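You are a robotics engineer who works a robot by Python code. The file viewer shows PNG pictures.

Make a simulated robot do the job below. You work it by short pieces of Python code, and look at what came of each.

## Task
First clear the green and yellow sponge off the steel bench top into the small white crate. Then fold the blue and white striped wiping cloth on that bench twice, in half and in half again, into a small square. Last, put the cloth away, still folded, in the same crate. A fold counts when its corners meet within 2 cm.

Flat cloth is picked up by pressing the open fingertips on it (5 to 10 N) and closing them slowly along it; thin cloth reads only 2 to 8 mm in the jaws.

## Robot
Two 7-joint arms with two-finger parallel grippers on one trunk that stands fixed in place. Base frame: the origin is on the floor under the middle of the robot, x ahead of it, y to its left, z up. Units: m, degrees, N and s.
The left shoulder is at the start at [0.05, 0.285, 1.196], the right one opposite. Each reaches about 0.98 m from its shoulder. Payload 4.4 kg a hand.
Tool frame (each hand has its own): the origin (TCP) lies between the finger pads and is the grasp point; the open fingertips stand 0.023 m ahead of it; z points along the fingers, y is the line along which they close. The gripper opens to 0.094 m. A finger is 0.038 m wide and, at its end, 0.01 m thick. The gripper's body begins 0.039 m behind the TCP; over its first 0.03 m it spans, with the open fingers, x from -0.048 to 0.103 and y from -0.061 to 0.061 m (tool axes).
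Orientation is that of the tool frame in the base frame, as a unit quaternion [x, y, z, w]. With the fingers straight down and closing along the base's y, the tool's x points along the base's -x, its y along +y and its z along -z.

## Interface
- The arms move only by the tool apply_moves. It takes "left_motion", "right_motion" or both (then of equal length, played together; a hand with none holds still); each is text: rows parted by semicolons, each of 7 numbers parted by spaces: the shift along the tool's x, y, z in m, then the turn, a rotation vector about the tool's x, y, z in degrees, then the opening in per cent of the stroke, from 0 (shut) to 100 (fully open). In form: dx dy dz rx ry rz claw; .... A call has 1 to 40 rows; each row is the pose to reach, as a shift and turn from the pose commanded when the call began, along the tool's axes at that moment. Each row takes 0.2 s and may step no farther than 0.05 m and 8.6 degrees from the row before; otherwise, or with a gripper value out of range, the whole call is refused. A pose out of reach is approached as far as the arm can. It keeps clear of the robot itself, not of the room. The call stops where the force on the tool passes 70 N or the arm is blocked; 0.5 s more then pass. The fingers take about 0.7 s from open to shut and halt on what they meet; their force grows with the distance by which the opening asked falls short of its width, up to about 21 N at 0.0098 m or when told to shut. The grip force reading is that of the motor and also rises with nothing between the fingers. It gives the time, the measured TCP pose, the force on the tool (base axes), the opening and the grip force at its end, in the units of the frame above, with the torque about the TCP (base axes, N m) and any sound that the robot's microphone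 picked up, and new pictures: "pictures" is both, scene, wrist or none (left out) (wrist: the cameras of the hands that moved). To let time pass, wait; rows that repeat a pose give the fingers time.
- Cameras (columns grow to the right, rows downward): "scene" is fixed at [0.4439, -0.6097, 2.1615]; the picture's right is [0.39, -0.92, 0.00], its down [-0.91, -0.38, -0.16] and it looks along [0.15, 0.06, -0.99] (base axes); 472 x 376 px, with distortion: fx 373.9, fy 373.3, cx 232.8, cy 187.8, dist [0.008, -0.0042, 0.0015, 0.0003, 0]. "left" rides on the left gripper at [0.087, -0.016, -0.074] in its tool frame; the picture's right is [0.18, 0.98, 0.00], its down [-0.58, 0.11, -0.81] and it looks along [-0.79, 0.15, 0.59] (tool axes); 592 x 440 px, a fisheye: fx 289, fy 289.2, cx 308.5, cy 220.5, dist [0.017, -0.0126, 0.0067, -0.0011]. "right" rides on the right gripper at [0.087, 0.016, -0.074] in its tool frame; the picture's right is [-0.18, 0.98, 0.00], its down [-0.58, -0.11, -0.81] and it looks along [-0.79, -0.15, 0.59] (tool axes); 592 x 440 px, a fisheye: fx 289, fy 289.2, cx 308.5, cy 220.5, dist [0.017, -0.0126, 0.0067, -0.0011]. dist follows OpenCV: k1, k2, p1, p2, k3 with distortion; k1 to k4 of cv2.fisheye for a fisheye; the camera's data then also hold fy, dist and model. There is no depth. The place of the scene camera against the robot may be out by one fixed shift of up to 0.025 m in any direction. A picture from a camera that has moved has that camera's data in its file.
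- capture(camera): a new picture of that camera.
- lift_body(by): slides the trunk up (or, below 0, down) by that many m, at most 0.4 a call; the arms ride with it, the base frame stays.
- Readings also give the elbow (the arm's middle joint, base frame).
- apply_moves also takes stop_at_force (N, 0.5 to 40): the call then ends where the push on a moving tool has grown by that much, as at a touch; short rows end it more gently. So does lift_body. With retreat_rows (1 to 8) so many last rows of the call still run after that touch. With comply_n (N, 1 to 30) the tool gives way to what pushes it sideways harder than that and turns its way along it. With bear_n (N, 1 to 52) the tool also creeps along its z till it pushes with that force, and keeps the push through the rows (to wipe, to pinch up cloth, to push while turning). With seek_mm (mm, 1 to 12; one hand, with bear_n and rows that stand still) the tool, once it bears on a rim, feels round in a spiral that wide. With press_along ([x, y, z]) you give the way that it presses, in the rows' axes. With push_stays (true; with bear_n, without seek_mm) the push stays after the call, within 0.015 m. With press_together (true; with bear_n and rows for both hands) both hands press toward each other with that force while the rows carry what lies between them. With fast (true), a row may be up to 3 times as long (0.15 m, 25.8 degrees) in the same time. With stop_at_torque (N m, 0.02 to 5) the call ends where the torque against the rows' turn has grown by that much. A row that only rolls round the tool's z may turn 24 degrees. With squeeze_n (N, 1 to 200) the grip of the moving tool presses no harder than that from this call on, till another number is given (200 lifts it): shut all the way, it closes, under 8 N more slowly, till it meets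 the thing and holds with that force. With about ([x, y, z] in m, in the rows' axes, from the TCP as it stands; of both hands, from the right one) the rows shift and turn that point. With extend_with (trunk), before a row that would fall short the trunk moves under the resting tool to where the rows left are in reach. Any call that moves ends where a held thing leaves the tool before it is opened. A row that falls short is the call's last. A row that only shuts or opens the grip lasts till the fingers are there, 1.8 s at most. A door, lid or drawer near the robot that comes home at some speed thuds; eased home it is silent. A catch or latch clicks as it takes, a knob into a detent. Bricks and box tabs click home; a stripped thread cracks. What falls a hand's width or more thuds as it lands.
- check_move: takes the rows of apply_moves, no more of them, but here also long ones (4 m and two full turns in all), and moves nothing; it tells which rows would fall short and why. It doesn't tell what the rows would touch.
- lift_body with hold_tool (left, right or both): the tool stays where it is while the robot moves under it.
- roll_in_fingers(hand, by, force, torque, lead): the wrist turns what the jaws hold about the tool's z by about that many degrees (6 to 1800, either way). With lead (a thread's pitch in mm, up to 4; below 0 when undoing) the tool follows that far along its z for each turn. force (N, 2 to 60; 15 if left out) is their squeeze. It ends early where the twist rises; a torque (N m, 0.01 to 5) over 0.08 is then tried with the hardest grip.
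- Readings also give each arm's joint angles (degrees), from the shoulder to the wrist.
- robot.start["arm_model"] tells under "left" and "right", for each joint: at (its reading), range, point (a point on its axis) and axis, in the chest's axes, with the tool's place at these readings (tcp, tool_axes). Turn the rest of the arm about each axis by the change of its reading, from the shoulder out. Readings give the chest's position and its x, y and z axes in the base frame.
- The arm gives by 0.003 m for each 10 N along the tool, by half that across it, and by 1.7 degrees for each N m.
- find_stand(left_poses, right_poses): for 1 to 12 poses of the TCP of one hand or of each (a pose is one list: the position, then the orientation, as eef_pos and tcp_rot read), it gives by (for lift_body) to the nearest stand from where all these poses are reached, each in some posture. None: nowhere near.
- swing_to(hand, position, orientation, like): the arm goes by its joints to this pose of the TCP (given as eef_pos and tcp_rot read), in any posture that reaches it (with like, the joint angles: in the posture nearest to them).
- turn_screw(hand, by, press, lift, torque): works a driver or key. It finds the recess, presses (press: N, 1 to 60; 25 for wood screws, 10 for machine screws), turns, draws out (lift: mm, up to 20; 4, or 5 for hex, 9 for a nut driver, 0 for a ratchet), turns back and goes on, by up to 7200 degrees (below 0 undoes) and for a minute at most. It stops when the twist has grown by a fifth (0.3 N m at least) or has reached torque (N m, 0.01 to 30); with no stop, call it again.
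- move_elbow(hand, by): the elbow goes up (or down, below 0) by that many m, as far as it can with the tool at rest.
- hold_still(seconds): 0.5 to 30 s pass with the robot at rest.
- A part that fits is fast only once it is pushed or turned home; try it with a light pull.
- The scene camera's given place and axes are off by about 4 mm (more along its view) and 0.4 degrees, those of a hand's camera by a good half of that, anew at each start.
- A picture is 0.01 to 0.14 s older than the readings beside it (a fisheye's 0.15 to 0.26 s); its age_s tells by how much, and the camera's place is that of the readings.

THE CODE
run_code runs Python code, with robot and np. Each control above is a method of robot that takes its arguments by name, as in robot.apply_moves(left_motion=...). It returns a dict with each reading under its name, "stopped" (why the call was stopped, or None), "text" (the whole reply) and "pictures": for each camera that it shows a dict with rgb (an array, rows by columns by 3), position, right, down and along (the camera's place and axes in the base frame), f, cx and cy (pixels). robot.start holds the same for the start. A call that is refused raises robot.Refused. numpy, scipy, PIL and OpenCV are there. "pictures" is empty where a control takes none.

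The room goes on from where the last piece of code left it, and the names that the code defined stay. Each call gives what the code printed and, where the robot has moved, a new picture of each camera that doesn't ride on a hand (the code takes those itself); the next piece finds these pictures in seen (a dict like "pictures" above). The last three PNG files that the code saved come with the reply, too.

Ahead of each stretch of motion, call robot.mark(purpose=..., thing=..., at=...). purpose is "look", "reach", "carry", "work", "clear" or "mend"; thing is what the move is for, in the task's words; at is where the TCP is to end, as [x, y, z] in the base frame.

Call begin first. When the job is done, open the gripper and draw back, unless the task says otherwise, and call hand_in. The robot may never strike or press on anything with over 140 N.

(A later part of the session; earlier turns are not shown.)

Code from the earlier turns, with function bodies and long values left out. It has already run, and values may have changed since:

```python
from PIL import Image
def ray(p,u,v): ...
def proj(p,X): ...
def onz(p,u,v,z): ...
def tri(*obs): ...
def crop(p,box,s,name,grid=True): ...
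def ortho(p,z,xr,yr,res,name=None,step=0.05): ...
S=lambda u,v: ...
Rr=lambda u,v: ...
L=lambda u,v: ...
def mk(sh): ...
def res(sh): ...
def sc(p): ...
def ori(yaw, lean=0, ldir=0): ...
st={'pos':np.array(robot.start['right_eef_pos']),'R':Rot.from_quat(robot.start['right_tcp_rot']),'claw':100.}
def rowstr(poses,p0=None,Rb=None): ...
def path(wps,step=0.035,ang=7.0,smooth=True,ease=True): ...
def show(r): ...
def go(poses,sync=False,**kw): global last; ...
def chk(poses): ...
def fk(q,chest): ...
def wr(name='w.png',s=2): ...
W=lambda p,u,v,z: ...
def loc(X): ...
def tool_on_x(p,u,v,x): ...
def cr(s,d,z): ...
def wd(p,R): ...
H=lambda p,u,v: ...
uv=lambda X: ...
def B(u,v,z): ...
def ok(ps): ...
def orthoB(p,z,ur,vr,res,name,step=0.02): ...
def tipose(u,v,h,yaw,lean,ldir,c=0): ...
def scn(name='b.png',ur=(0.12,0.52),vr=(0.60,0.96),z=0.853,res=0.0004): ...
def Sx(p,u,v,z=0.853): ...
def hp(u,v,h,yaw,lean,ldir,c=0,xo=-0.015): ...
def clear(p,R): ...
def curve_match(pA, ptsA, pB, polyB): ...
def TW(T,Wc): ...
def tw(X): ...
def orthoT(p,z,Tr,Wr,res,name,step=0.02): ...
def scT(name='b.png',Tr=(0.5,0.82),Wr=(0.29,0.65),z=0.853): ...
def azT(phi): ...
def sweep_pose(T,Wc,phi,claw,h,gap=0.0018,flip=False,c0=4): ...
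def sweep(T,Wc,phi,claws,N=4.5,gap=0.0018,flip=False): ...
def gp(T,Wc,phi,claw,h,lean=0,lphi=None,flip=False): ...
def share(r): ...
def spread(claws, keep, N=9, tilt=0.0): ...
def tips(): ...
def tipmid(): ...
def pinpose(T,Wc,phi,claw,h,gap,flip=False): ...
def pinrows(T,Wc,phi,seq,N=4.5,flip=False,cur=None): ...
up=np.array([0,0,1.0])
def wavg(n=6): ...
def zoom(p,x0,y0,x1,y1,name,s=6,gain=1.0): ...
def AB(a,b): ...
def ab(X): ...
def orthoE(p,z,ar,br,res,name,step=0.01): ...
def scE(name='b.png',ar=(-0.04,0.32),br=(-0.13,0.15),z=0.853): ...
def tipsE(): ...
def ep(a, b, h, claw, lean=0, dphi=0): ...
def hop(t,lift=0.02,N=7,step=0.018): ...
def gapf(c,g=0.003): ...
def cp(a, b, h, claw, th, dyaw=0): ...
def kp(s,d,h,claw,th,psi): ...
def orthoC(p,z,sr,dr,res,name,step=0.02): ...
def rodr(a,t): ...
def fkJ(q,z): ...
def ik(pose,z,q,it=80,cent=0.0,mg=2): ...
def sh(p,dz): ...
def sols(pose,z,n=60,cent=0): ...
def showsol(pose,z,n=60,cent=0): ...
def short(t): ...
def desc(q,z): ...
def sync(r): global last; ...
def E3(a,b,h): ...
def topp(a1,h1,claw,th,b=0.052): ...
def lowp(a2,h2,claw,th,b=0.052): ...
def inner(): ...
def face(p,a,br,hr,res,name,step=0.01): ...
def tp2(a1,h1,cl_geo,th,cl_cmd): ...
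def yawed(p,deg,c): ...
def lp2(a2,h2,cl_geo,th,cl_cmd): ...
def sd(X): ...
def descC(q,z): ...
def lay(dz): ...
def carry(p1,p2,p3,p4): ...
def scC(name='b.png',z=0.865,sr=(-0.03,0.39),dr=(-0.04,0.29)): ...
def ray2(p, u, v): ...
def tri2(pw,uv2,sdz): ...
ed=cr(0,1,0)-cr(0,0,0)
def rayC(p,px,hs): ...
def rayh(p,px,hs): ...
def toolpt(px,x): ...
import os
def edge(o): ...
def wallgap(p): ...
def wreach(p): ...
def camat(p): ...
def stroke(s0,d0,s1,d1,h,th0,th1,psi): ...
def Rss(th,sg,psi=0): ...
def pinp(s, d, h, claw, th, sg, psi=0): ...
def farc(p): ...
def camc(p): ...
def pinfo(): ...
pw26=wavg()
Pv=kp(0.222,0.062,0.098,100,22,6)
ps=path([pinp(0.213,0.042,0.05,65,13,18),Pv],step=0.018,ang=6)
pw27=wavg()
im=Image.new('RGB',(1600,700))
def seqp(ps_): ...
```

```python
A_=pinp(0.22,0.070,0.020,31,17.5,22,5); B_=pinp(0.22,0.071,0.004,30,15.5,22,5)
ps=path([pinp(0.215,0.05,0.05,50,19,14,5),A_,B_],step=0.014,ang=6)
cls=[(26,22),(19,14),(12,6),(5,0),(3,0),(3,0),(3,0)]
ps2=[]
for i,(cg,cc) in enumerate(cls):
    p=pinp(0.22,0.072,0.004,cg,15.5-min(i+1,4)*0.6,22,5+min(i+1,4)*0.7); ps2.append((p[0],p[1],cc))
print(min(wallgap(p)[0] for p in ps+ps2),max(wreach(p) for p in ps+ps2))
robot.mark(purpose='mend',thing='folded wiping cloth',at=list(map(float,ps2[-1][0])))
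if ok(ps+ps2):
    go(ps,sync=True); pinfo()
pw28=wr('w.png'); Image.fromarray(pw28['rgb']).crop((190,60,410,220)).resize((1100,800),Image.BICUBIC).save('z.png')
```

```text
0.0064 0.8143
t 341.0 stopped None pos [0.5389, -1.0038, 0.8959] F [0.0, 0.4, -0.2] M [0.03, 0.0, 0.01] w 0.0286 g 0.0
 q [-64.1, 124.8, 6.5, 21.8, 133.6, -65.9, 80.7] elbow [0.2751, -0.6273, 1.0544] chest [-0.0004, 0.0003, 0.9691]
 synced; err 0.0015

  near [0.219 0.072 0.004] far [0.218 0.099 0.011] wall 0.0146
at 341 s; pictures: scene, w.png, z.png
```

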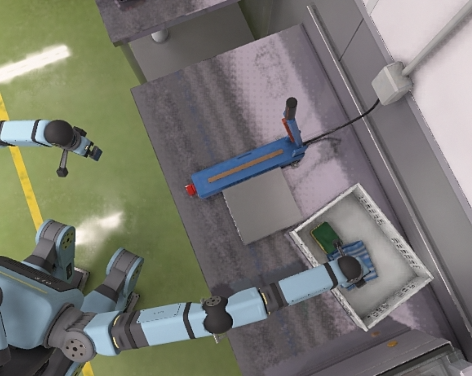

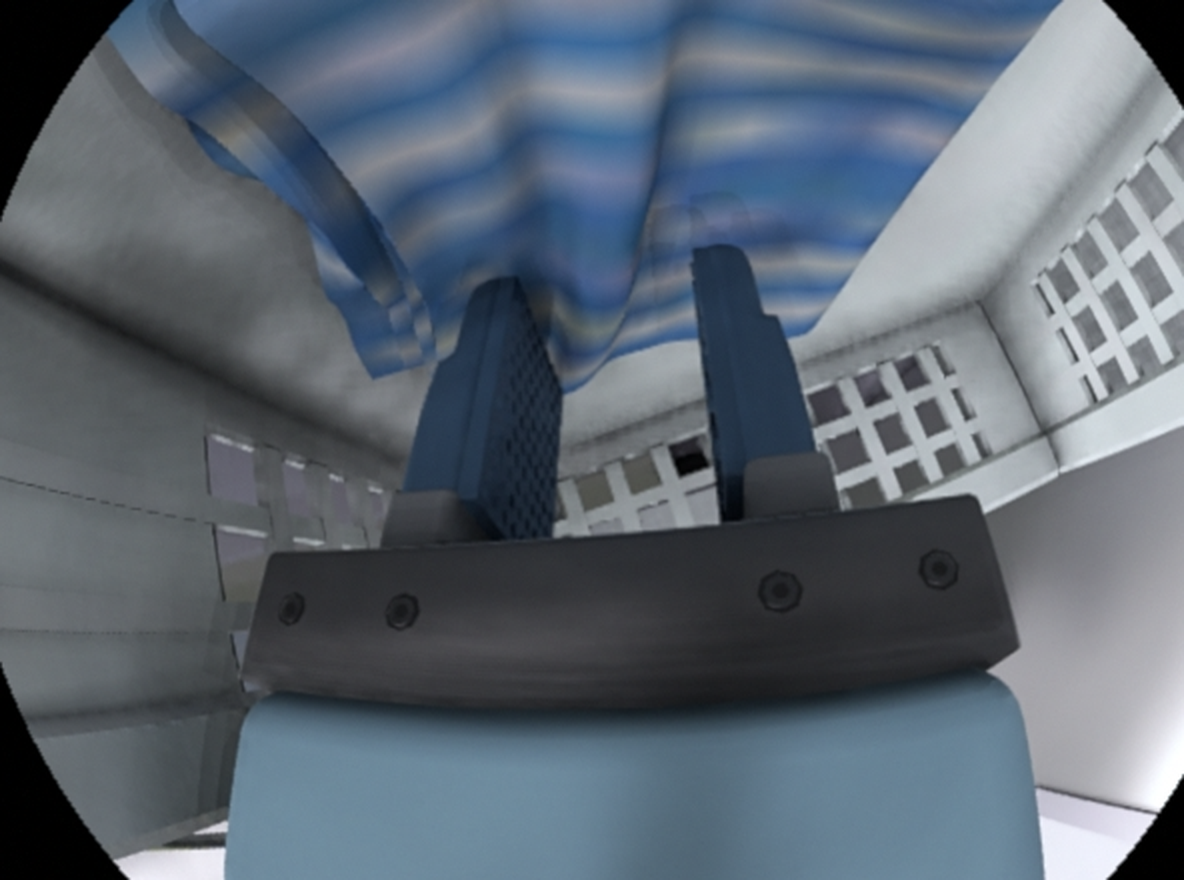

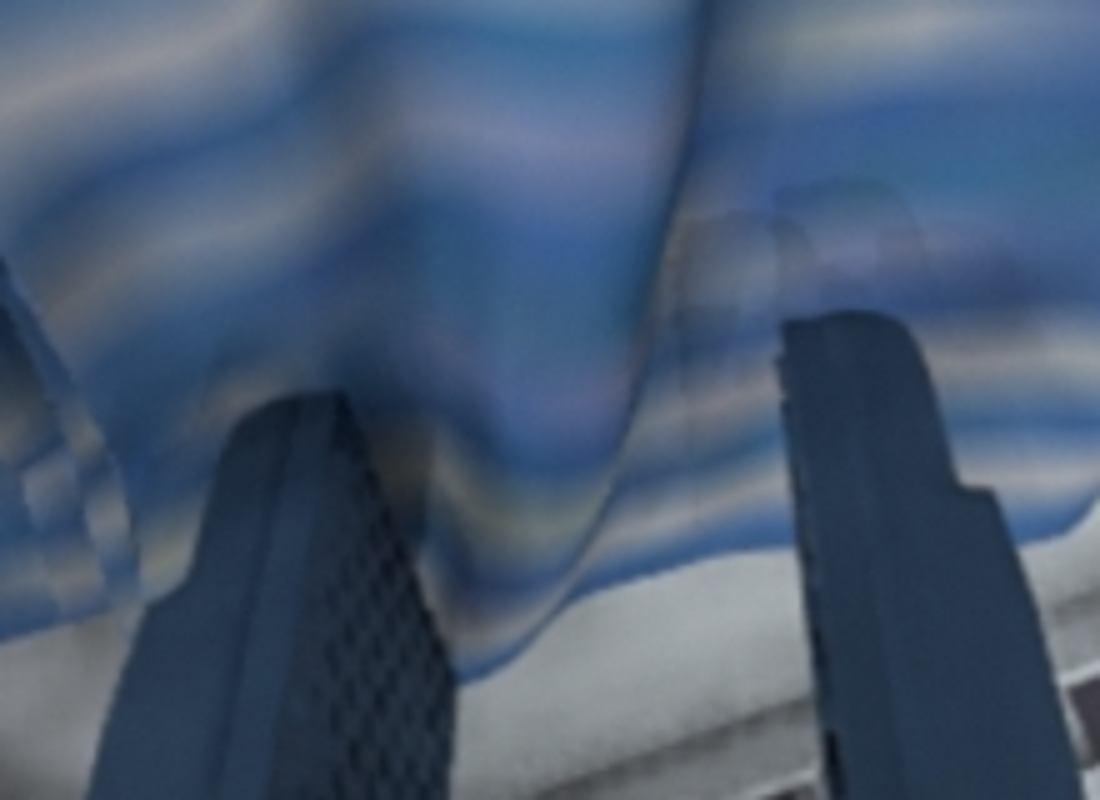

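```python
ps2=[]
for cg,cc,th in [(29,25,15),(25,19,14),(19,12,12.8),(12,5,11.5),(5,0,10.5),(3,0,10.5),(3,0,10.5),(3,0,10.5)]:
    p=pinp(0.219,0.072,0.0018,cg,th,22.5,5); ps2.append((p[0],p[1],cc))
print([wreach(p) for p in ps2],min(wallgap(p)[0] for p in ps2))
if ok(ps2):
    go(ps2,sync=True); pinfo()
pw29=wr('w.png'); Image.fromarray(pw29['rgb']).crop((160,60,410,220)).resize((1250,800),Image.BICUBIC).save('z.png')
```

```text
[np.float64(0.8138), np.float64(0.8151), np.float64(0.8161), np.float64(0.817), np.float64(0.817), np.float64(0.8161), np.float64(0.8161), np.float64(0.8161)] 0.0103
t 342.7 stopped None pos [0.5303, -0.9996, 0.8932] F [0.4, 0.3, 3.1] M [0.04, -0.07, -0.02] w 0.0029 g 20.9
 q [-66.6, 126.2, 2.1, 18.8, 138.8, -70.9, 79.1] elbow [0.2848, -0.6239, 1.0501] chest [-0.0012, 0.0005, 0.9678]
 synced; err 0.0028

  near [0.22  0.073 0.004] far [0.22  0.076 0.005] wall 0.0111
at 343 s; pictures: scene, w.png, z.png
```

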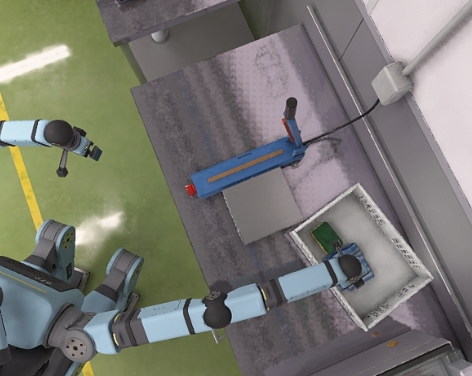

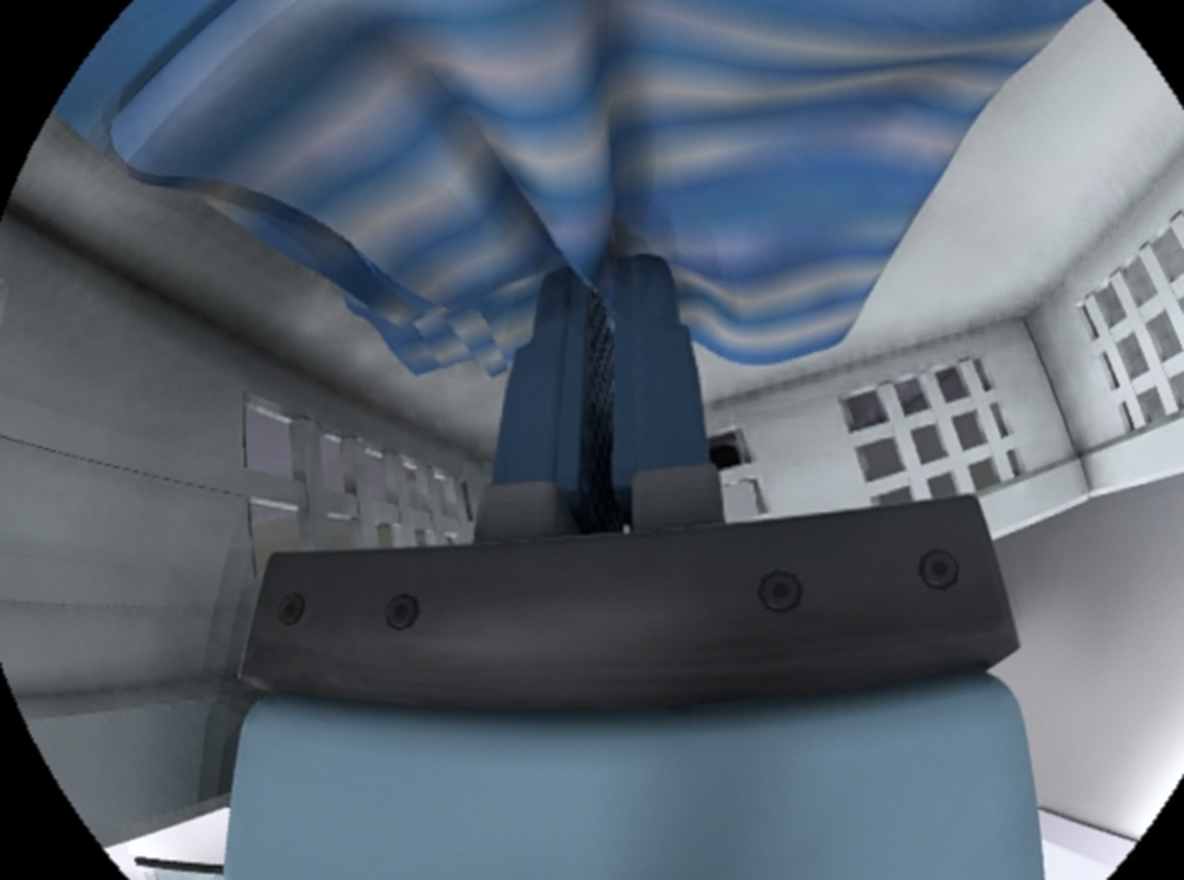

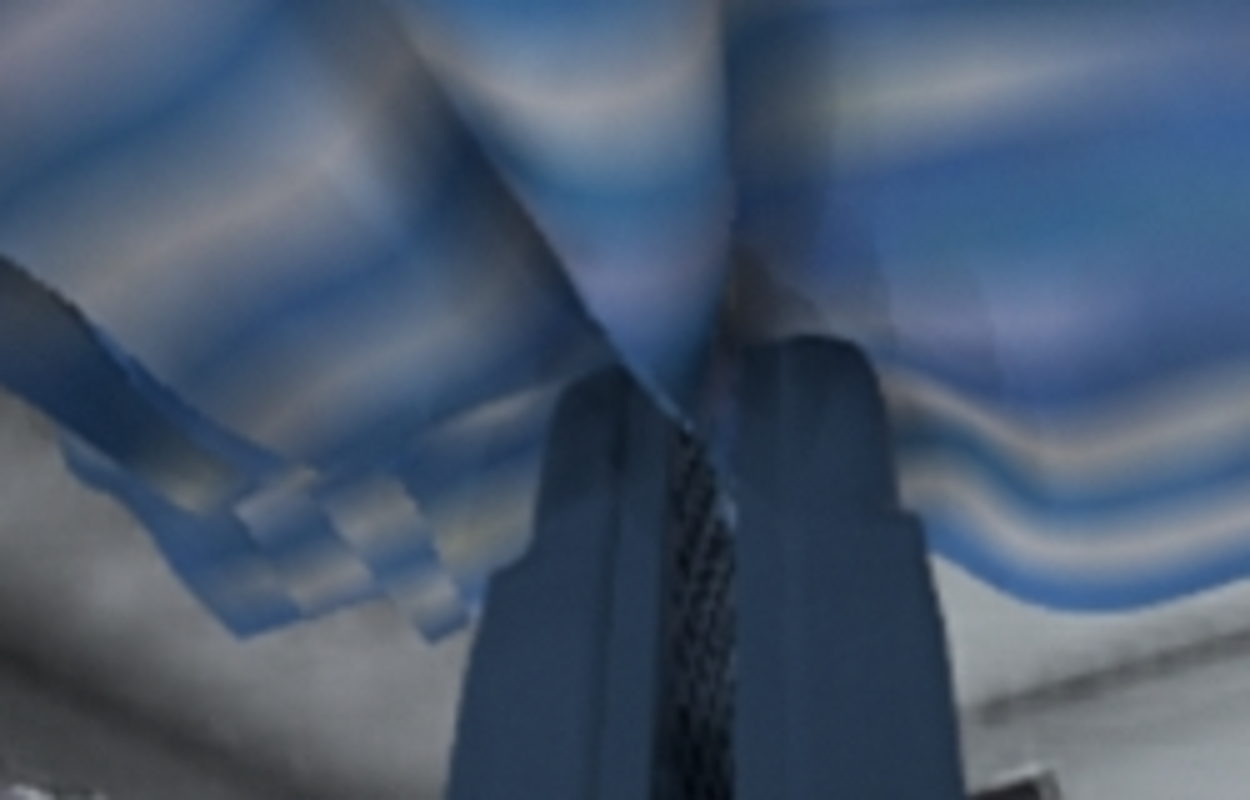

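```python
wps=[pinp(0.219,0.073,0.010,0,12,21.5,7),pinp(0.210,0.074,0.013,0,15.5,18,16)]
ps=path(wps,step=0.005,ang=3)
print(max(wreach(p) for p in ps),min(wallgap(p)[0] for p in ps))
if ok(ps):
    go(ps,sync=True); pinfo()
pw30=wavg(); Image.fromarray(pw30['rgb']).resize((1184,880),Image.LANCZOS).save('w.png')
orthoC(pw30,0.862,(0.11,0.29),(-0.01,0.10),0.00015,'c.png',0.01); pS=scC('b.png',z=0.868,sr=(0.0,0.34),dr=(-0.02,0.24)); print(sd(pw30['position']))
```

```text
0.8157 0.0036
t 344.3 stopped None pos [0.5311, -0.9886, 0.8981] F [0.5, -0.2, 0.3] M [-0.02, 0.01, 0.02] w 0.0032 g 20.6
 q [-59.6, 125.8, -0.2, 26.2, 137.1, -68.4, 92.5] elbow [0.2693, -0.6261, 1.0739] chest [-0.0009, 0.0001, 0.9678]
 synced; err 0.0027

  near [0.209 0.071 0.01 ] far [0.21  0.074 0.011] wall 0.0022
[0.115 0.089 0.082]
at 344 s; pictures: scene, w.png, c.png, b.png
```

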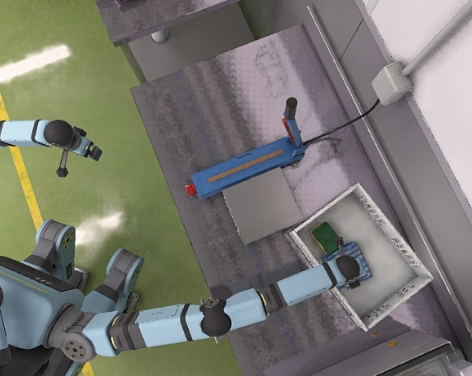

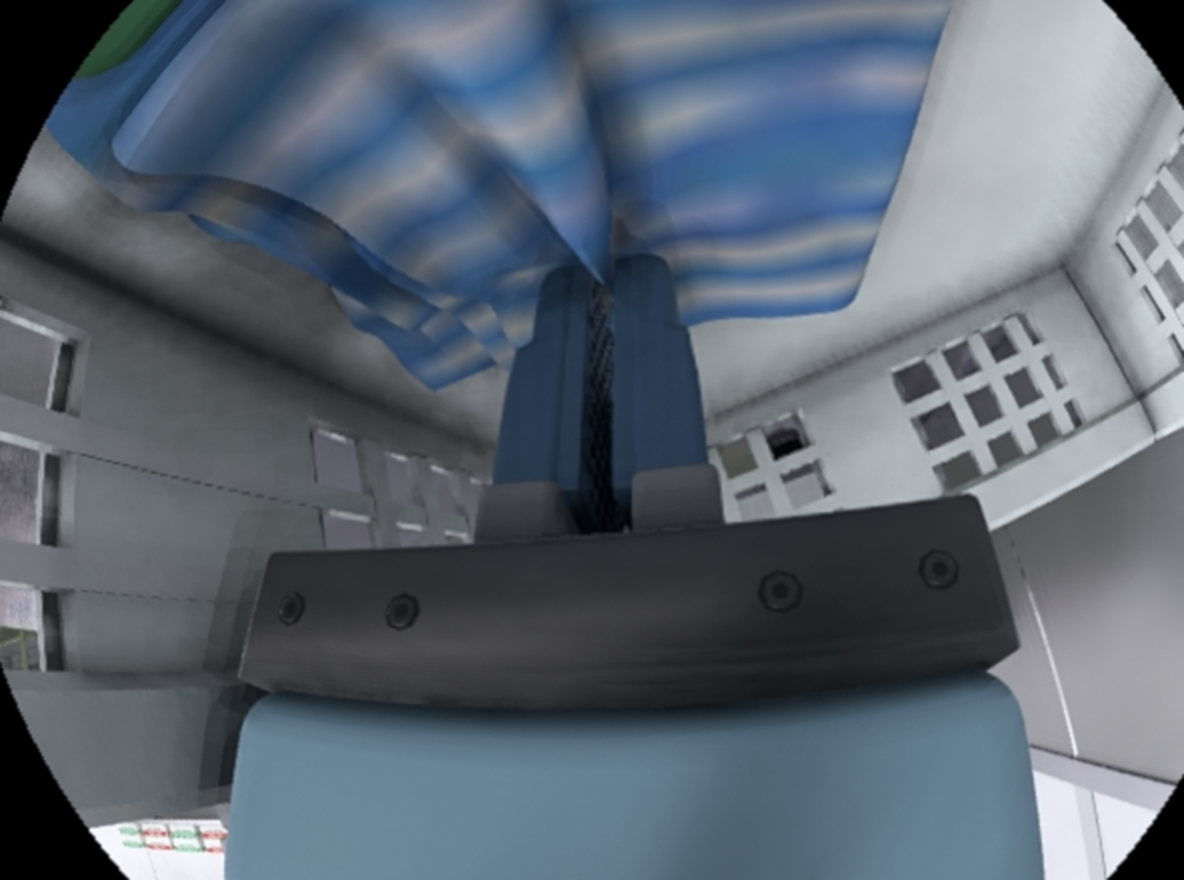

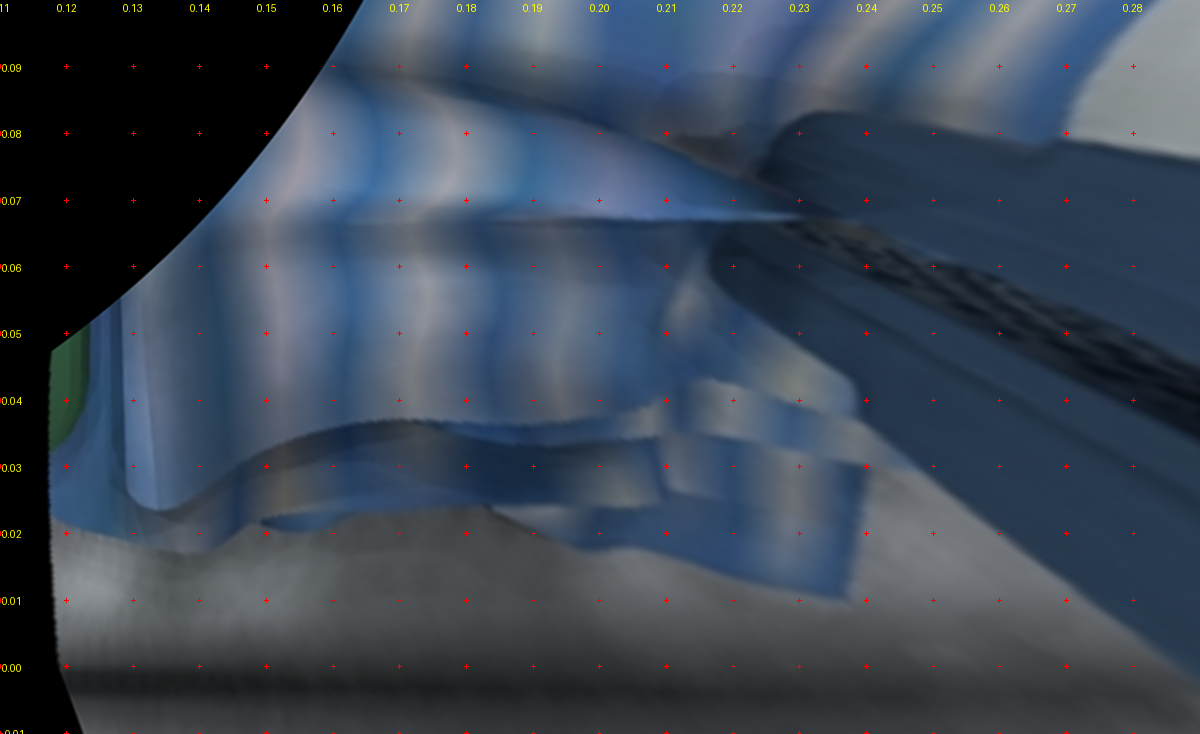

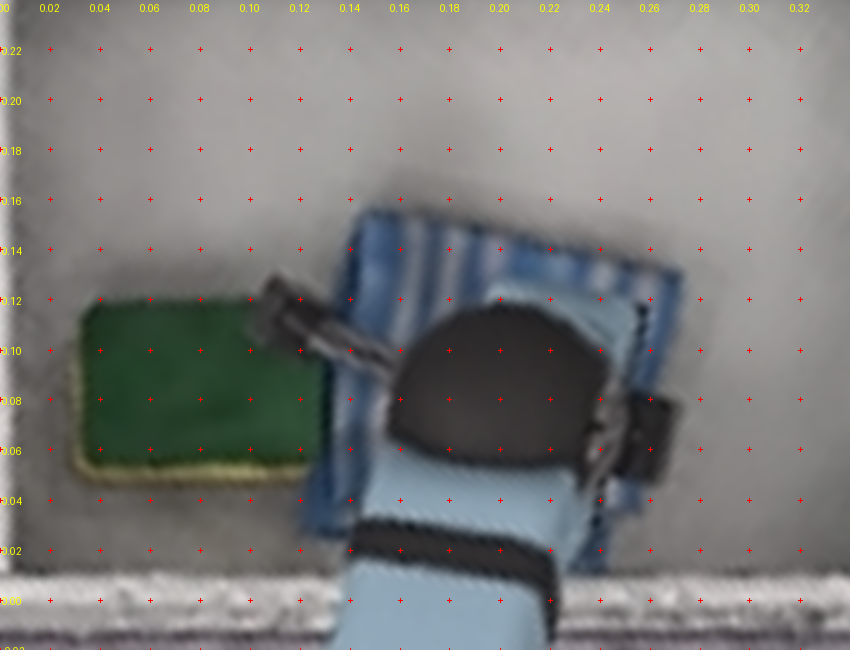

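```python
wps=[pinp(0.209,0.073,0.022,0,14.5,19,15),pinp(0.208,0.068,0.030,0,11,23,12),pinp(0.206,0.057,0.024,0,5.5,27,7)]
ps=path(wps,step=0.005,ang=3)
fut=[pinp(0.206,0.056,0.006,0,4.5,28,6)]
print([wreach(p) for p in wps+fut],[wallgap(p)[0] for p in wps+fut])
if ok(ps+fut):
    go(ps,sync=True); pinfo()
pw31=wavg(); Image.fromarray(pw31['rgb']).resize((1184,880),Image.LANCZOS).save('w.png')
orthoC(pw31,0.862,(0.11,0.29),(-0.01,0.10),0.00015,'c.png',0.01); pS=scC('b.png',z=0.868,sr=(0.0,0.34),dr=(-0.02,0.24)); print(sd(pw31['position']))
```

```text
[np.float64(0.811), np.float64(0.8139), np.float64(0.812), np.float64(0.8105)] [np.float64(0.0062), np.float64(0.0089), np.float64(0.0063), np.float64(0.0031)]
t 346.1 stopped None pos [0.5247, -0.9788, 0.9137] F [0.2, -0.6, -0.9] M [0.01, 0.0, 0.02] w 0.0032 g 20.2
 q [-62.6, 128.4, -1.3, 22.5, 133.9, -76.7, 84.2] elbow [0.2882, -0.6155, 1.0694] chest [-0.001, 0.0001, 0.9678]
 synced; err 0.0014

  near [0.207 0.055 0.024] far [0.207 0.058 0.025] wall 0.0064
[0.102 0.075 0.081]
at 346 s; pictures: scene, w.png, c.png, b.png
```

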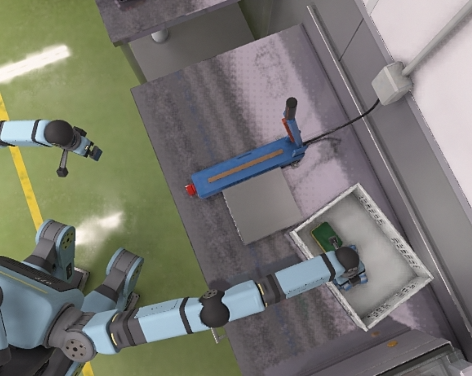

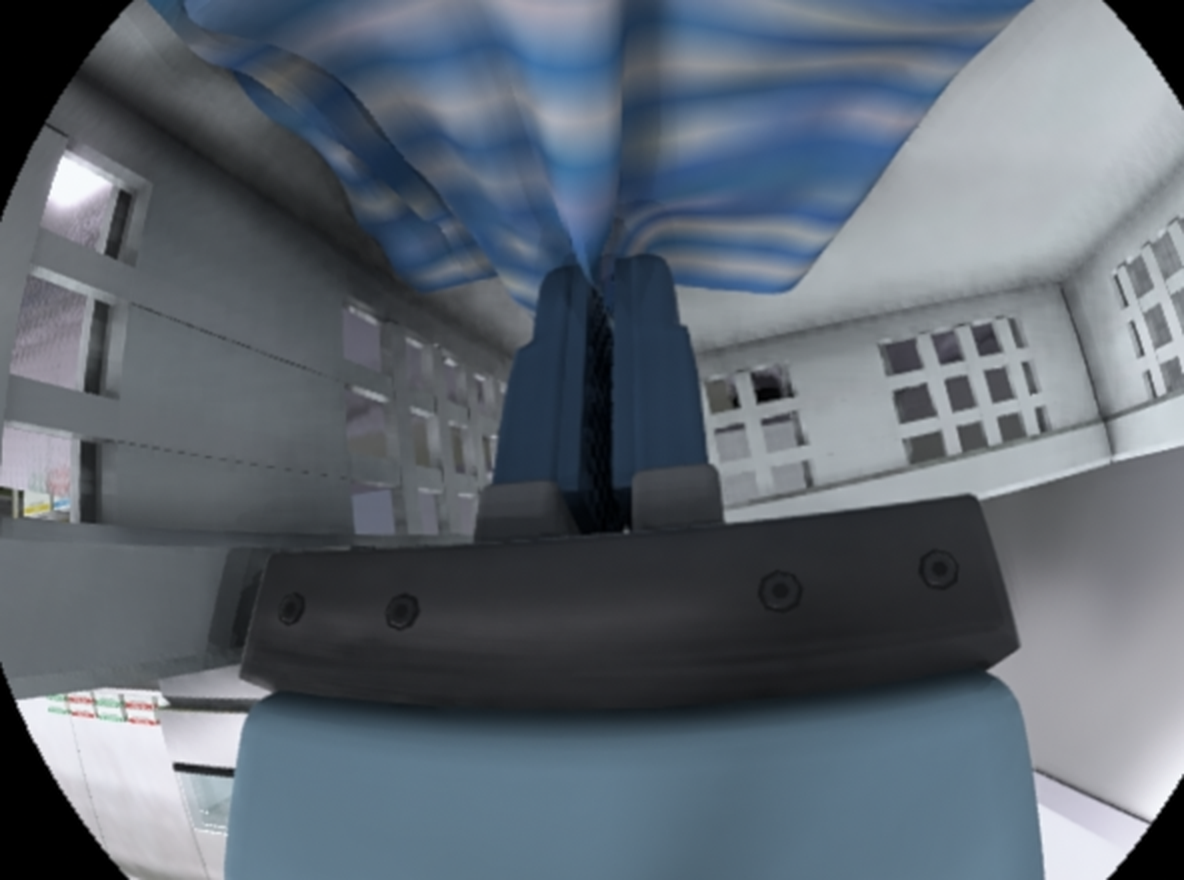

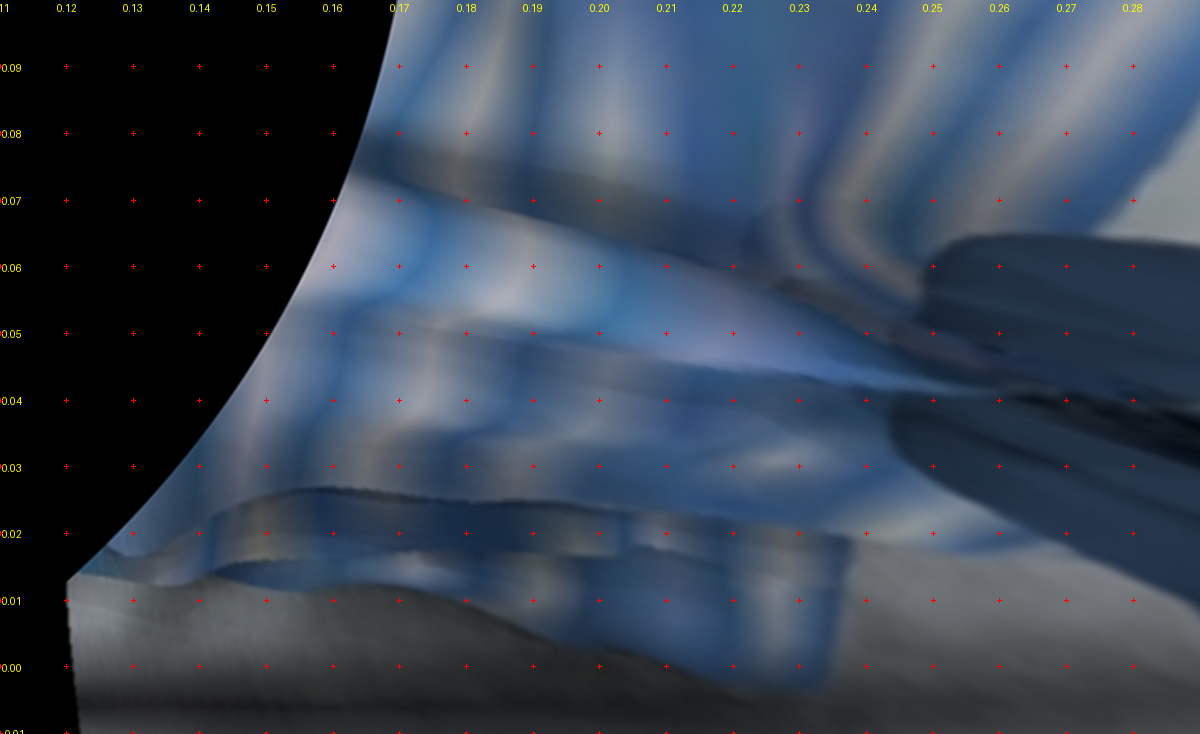

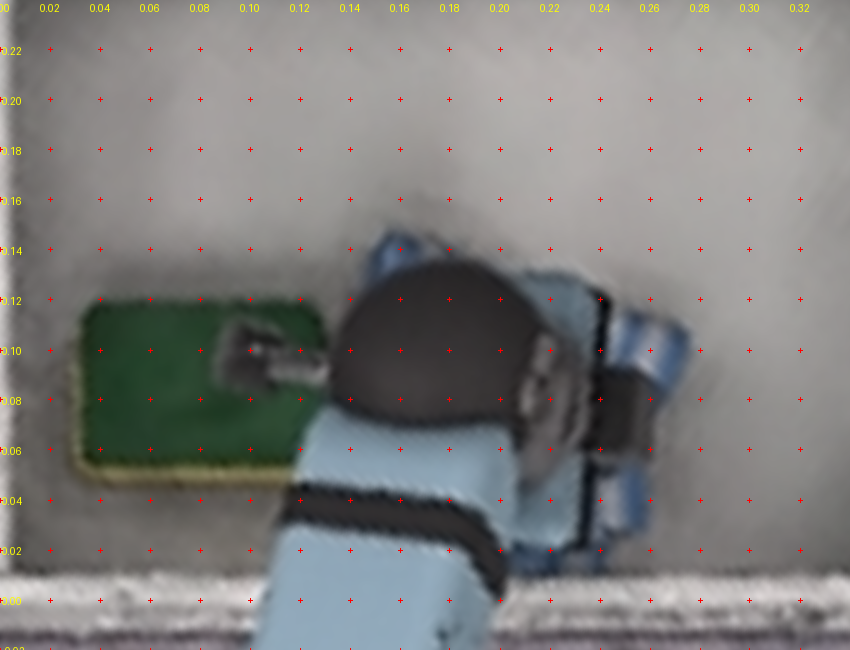

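```python
wps=[pinp(0.205,0.051,0.015,0,2.2,29.5,5),pinp(0.204,0.0495,0.006,0,1.0,30.5,4.5)]
ps=path(wps,step=0.005,ang=3)
pe,Re,_=ps[-1]
rel=[(pe,Re,8),(pe,Re,14),(pe+up*0.001,Re,16)]+[(pe+up*z_+ed*0.001,Re,16) for z_ in (0.004,0.011,0.021,0.032)]
print([wreach(p) for p in wps+rel[-1:]],[wallgap(p)[0] for p in wps+rel[-1:]],camc(wps[-1]))
if ok(ps+rel):
    go(ps,sync=True); pinfo()
    pw32=wr('d.png')
    pe,Re=st['pos'].copy(),st['R']
    rel=[(pe,Re,8),(pe,Re,14),(pe+up*0.001,Re,16)]+[(pe+up*z_+ed*0.001,Re,16) for z_ in (0.004,0.011,0.021,0.032)]
    robot.mark(purpose='clear',thing='folded wiping cloth',at=list(map(float,rel[-1][0])))
    go(rel,sync=True); pinfo()
pw33=wavg(); Image.fromarray(pw33['rgb']).resize((1184,880),Image.LANCZOS).save('w.png')
orthoC(pw33,0.860,(0.16,0.29),(-0.02,0.09),0.00012,'c.png',0.01); print(sd(pw33['position']))
```

```text
[np.float64(0.8111), np.float64(0.8108), np.float64(0.815)] [np.float64(0.0012), np.float64(0.0012), np.float64(0.0056)] [0.096 0.072 0.055]
t 347.4 stopped None pos [0.5235, -0.9708, 0.8962] F [0.1, -1.1, 2.5] M [0.01, -0.04, 0.01] w 0.0032 g 20.7
 q [-64.8, 129.9, -5.0, 23.5, 135.1, -77.8, 84.3] elbow [0.3017, -0.6097, 1.0635] chest [-0.0011, 0.0003, 0.9682]
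 synced; err 0.0015

  near [0.202 0.047 0.006] far [0.203 0.051 0.007] wall 0.0008
t 350.2 stopped None pos [0.5248, -0.9724, 0.9266] F [-0.7, -0.6, 0.8] M [0.0, -0.01, 0.02] w 0.0152 g 0.1
 q [-65.1, 130.3, -3.8, 18.8, 134.9, -81.4, 81.6] elbow [0.3022, -0.6095, 1.0646] chest [-0.0011, 0.0002, 0.9682]
 synced; err 0.002

  near [0.203 0.043 0.037] far [0.204 0.059 0.037] wall 0.0065
[0.097 0.074 0.087]
at 350 s; pictures: scene, d.png, w.png, c.png
```

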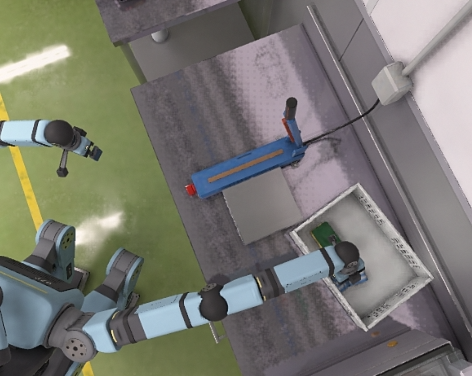

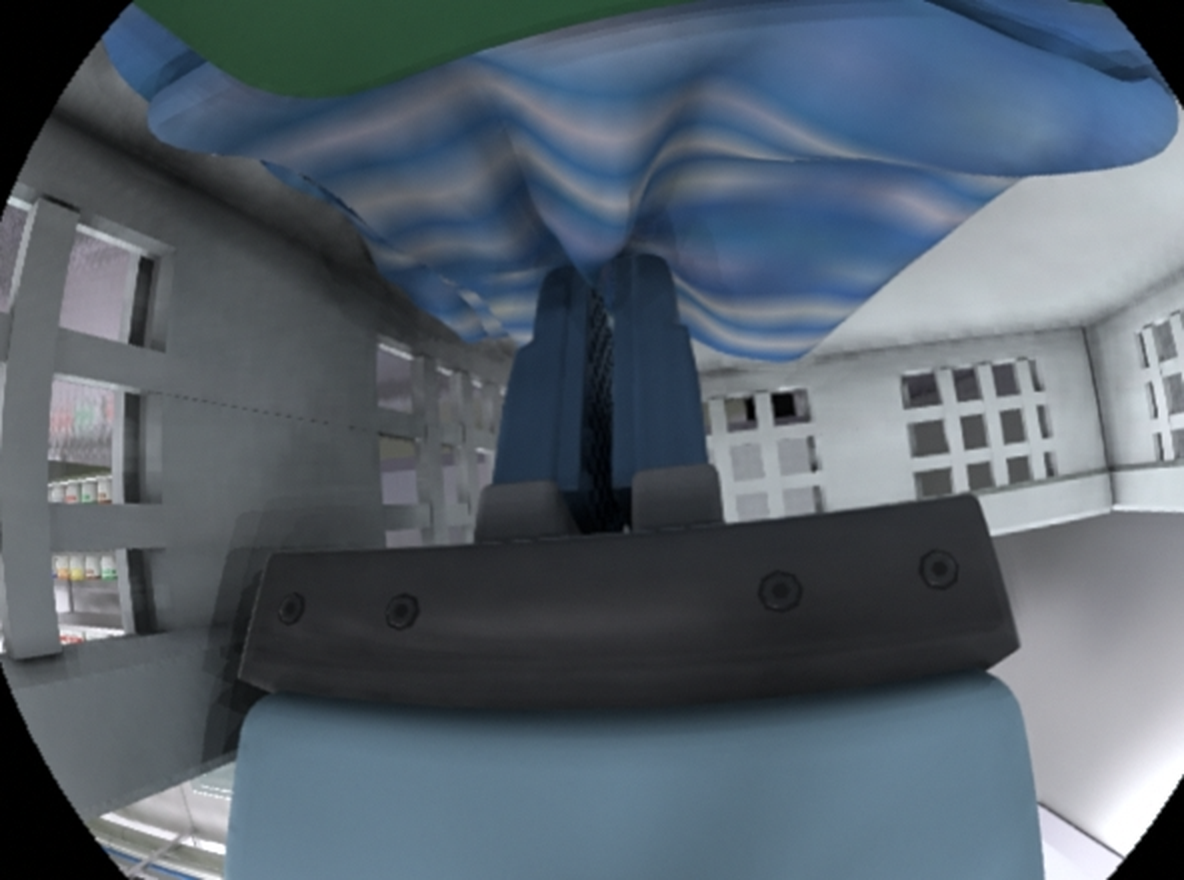

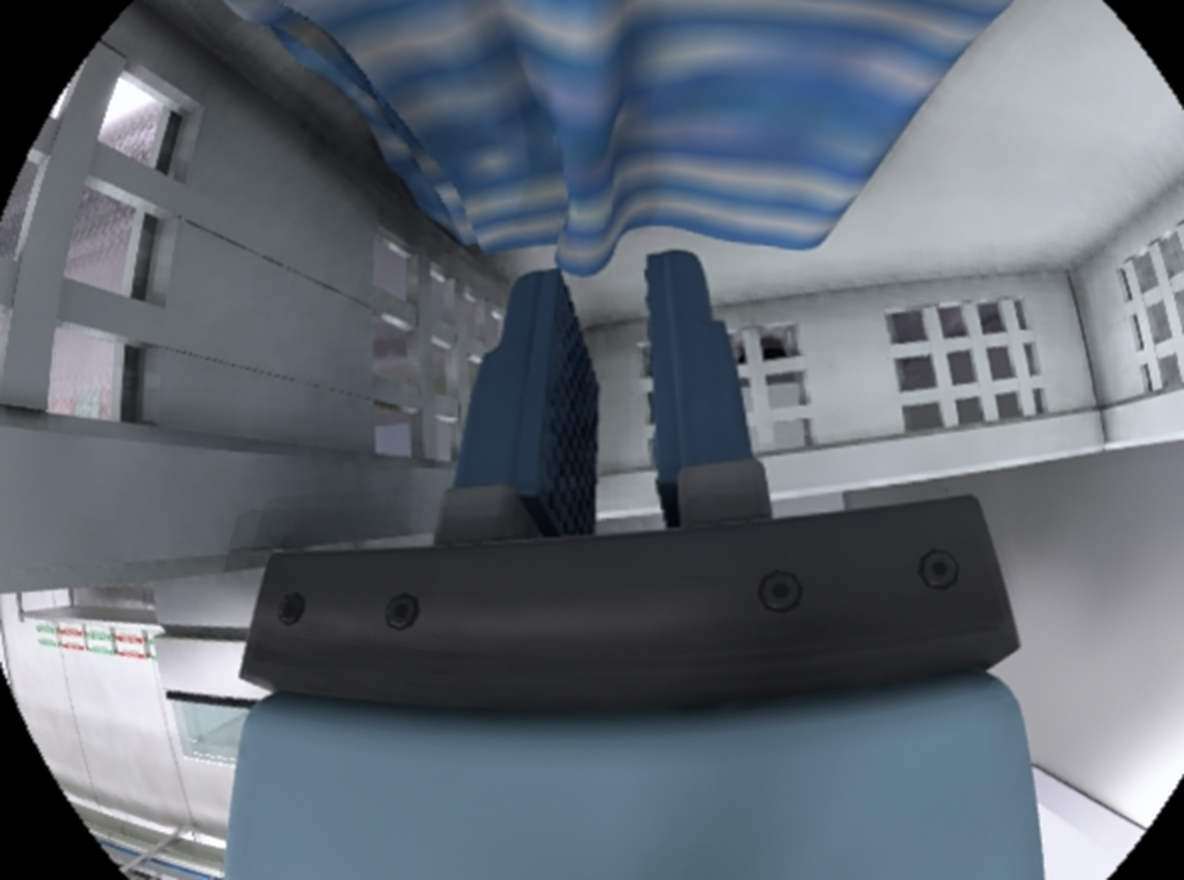

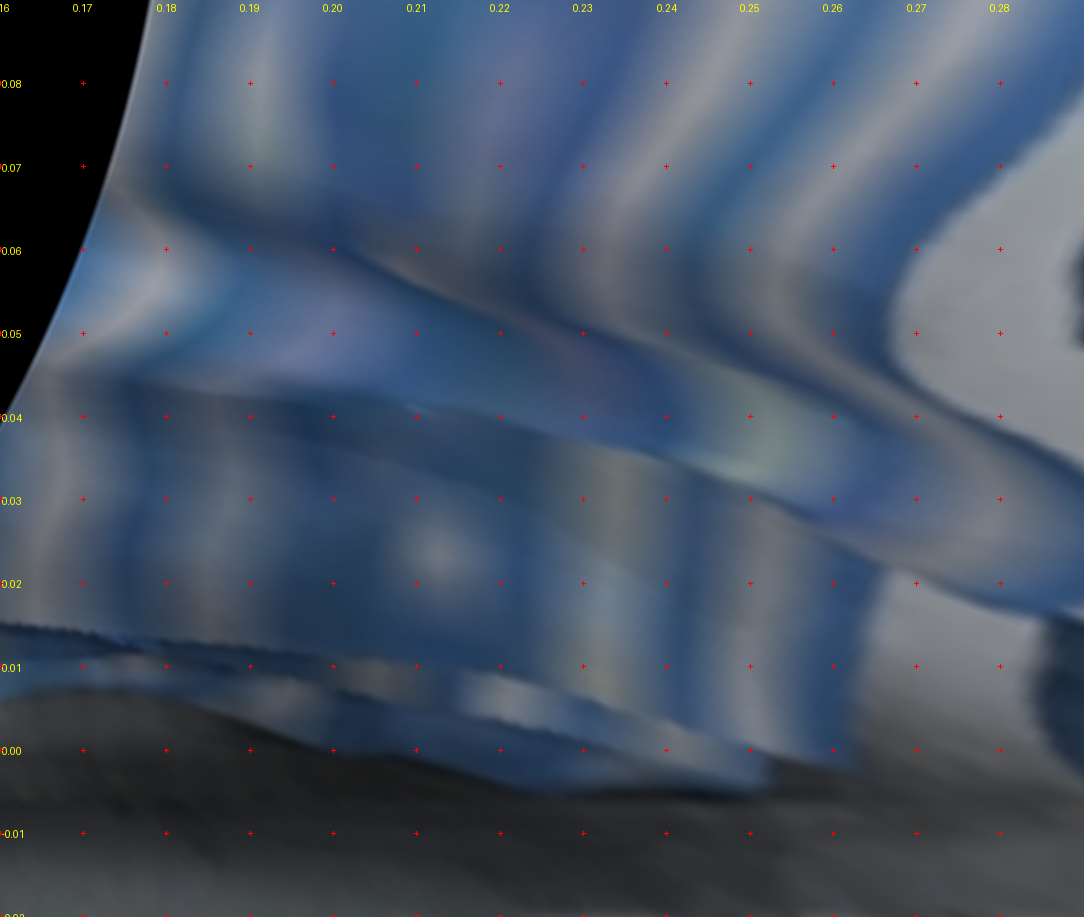

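```python
for alt in [kp(0.222,0.062,0.098,100,22,6),kp(0.225,0.045,0.105,100,18,4),kp(0.235,0.04,0.11,100,18,4),kp(0.24,0.04,0.12,100,22,6)]:
    print(wreach(alt),wallgap(alt)[0],camc(alt),(proj(camat(alt),np.array([cr(0.236,-0.003,0.862),cr(0.251,0.002,0.865)]))*2).round().tolist())
Pv=kp(0.232,0.045,0.108,100,19,4)
ps=path([pinp(0.205,0.038,0.062,35,9,20,4),Pv],step=0.018,ang=6)
robot.mark(purpose='clear',thing='folded wiping cloth',at=list(map(float,Pv[0])))
print(min(wallgap(p)[0] for p in ps), min(sd(p[0]+p[1].apply([0,-0.0933*p[2]/200-0.015,z_]))[1] for p in ps for z_ in (0.023,0,-0.03) if sd(p[0]+p[1].apply([0,-0.0933*p[2]/200-0.015,z_]))[2]<0.097))
if ok(ps): go(ps+[ps[-1]],sync=True)
pw34=wavg(); Image.fromarray(pw34['rgb']).resize((1184,880),Image.LANCZOS).save('w.png'); print(sd(pw34['position']))
orthoC(pw34,0.862,(0.19,0.28),(-0.02,0.06),0.0001,'c.png',0.01);
```

```text
0.8035 0.0478 [0.133 0.05  0.194] [[374.0, 287.0], [405.0, 312.0]]
0.8041 0.0597 [0.137 0.036 0.202] [[420.0, 236.0], [449.0, 263.0]]
0.8053 0.0647 [0.147 0.031 0.207] [[420.0, 204.0], [449.0, 232.0]]
0.7971 0.0698 [0.151 0.028 0.216] [[396.0, 198.0], [426.0, 224.0]]
0.0065 -0.013
t 352.0 stopped None pos [0.4999, -0.9884, 0.9916] F [0.5, 0.6, -0.5] M [0.01, -0.03, -0.02] w 0.0935 g 0.1
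 q [-40.9, 119.8, 4.2, 28.5, 139.7, -73.7, 76.4] elbow [0.2014, -0.6481, 1.1134] chest [-0.0009, -0.0, 0.9682]
 synced; err 0.002

[0.144 0.035 0.206]
at 352 s; pictures: scene, w.png, c.png
```

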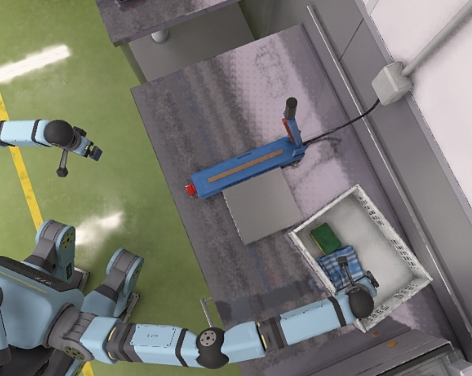

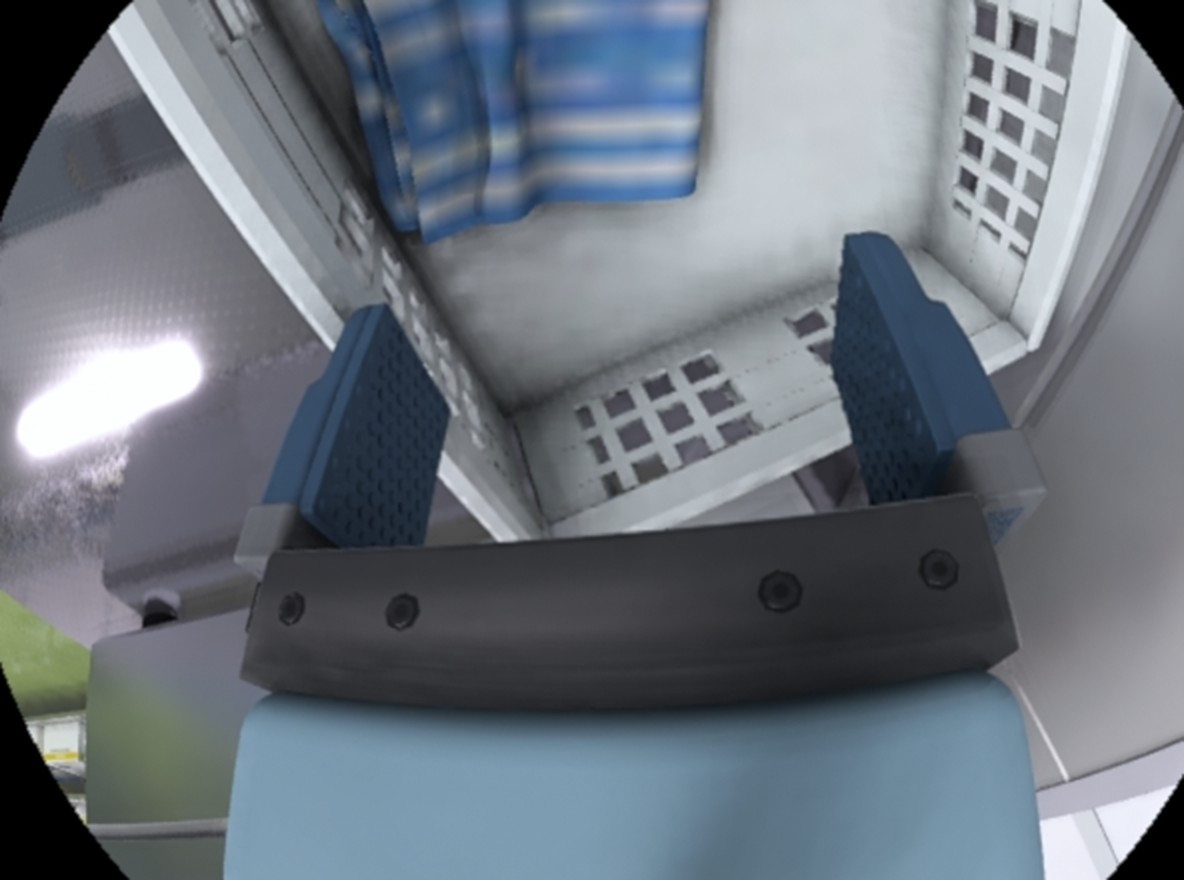

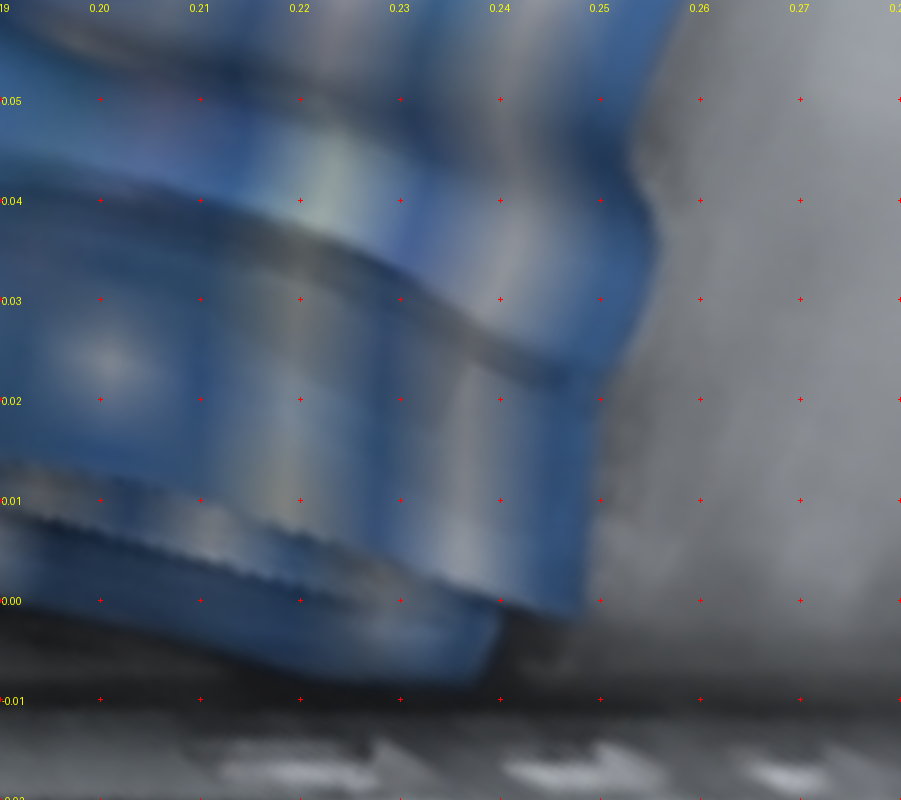

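```python
ps=path([kp(0.231,0.044,0.14,100,19,4),kp(0.215,-0.02,0.185,100,17,4),kp(0.18,-0.17,0.20,100,12,4)],step=0.03,ang=6)
robot.mark(purpose='clear',thing='folded wiping cloth in the crate',at=list(map(float,ps[-1][0])))
print(max(wreach(p) for p in ps))
if ok(ps): go(ps,sync=True)
pS=scC('b.png',z=0.868,sr=(-0.04,0.40),dr=(-0.05,0.30))
Image.fromarray(pS['rgb']).resize((1416,1128),Image.LANCZOS).save('s.png')
Image.fromarray(robot.start['pictures']['scene']['rgb']).resize((1416,1128),Image.LANCZOS).save('s0.png')
```

```text
0.8107
t 354.5 stopped None pos [0.3481, -0.8305, 1.0831] F [0.6, 0.0, -0.5] M [-0.03, -0.02, 0.02] w 0.0935 g 0.1
 q [22.8, 127.9, -30.1, 80.5, 122.2, -81.9, 100.0] elbow [-0.0357, -0.6269, 1.2075] chest [-0.0008, 0.0001, 0.9682]
 synced; err 0.0016
at 354 s; pictures: scene, b.png, s.png, s0.png
```

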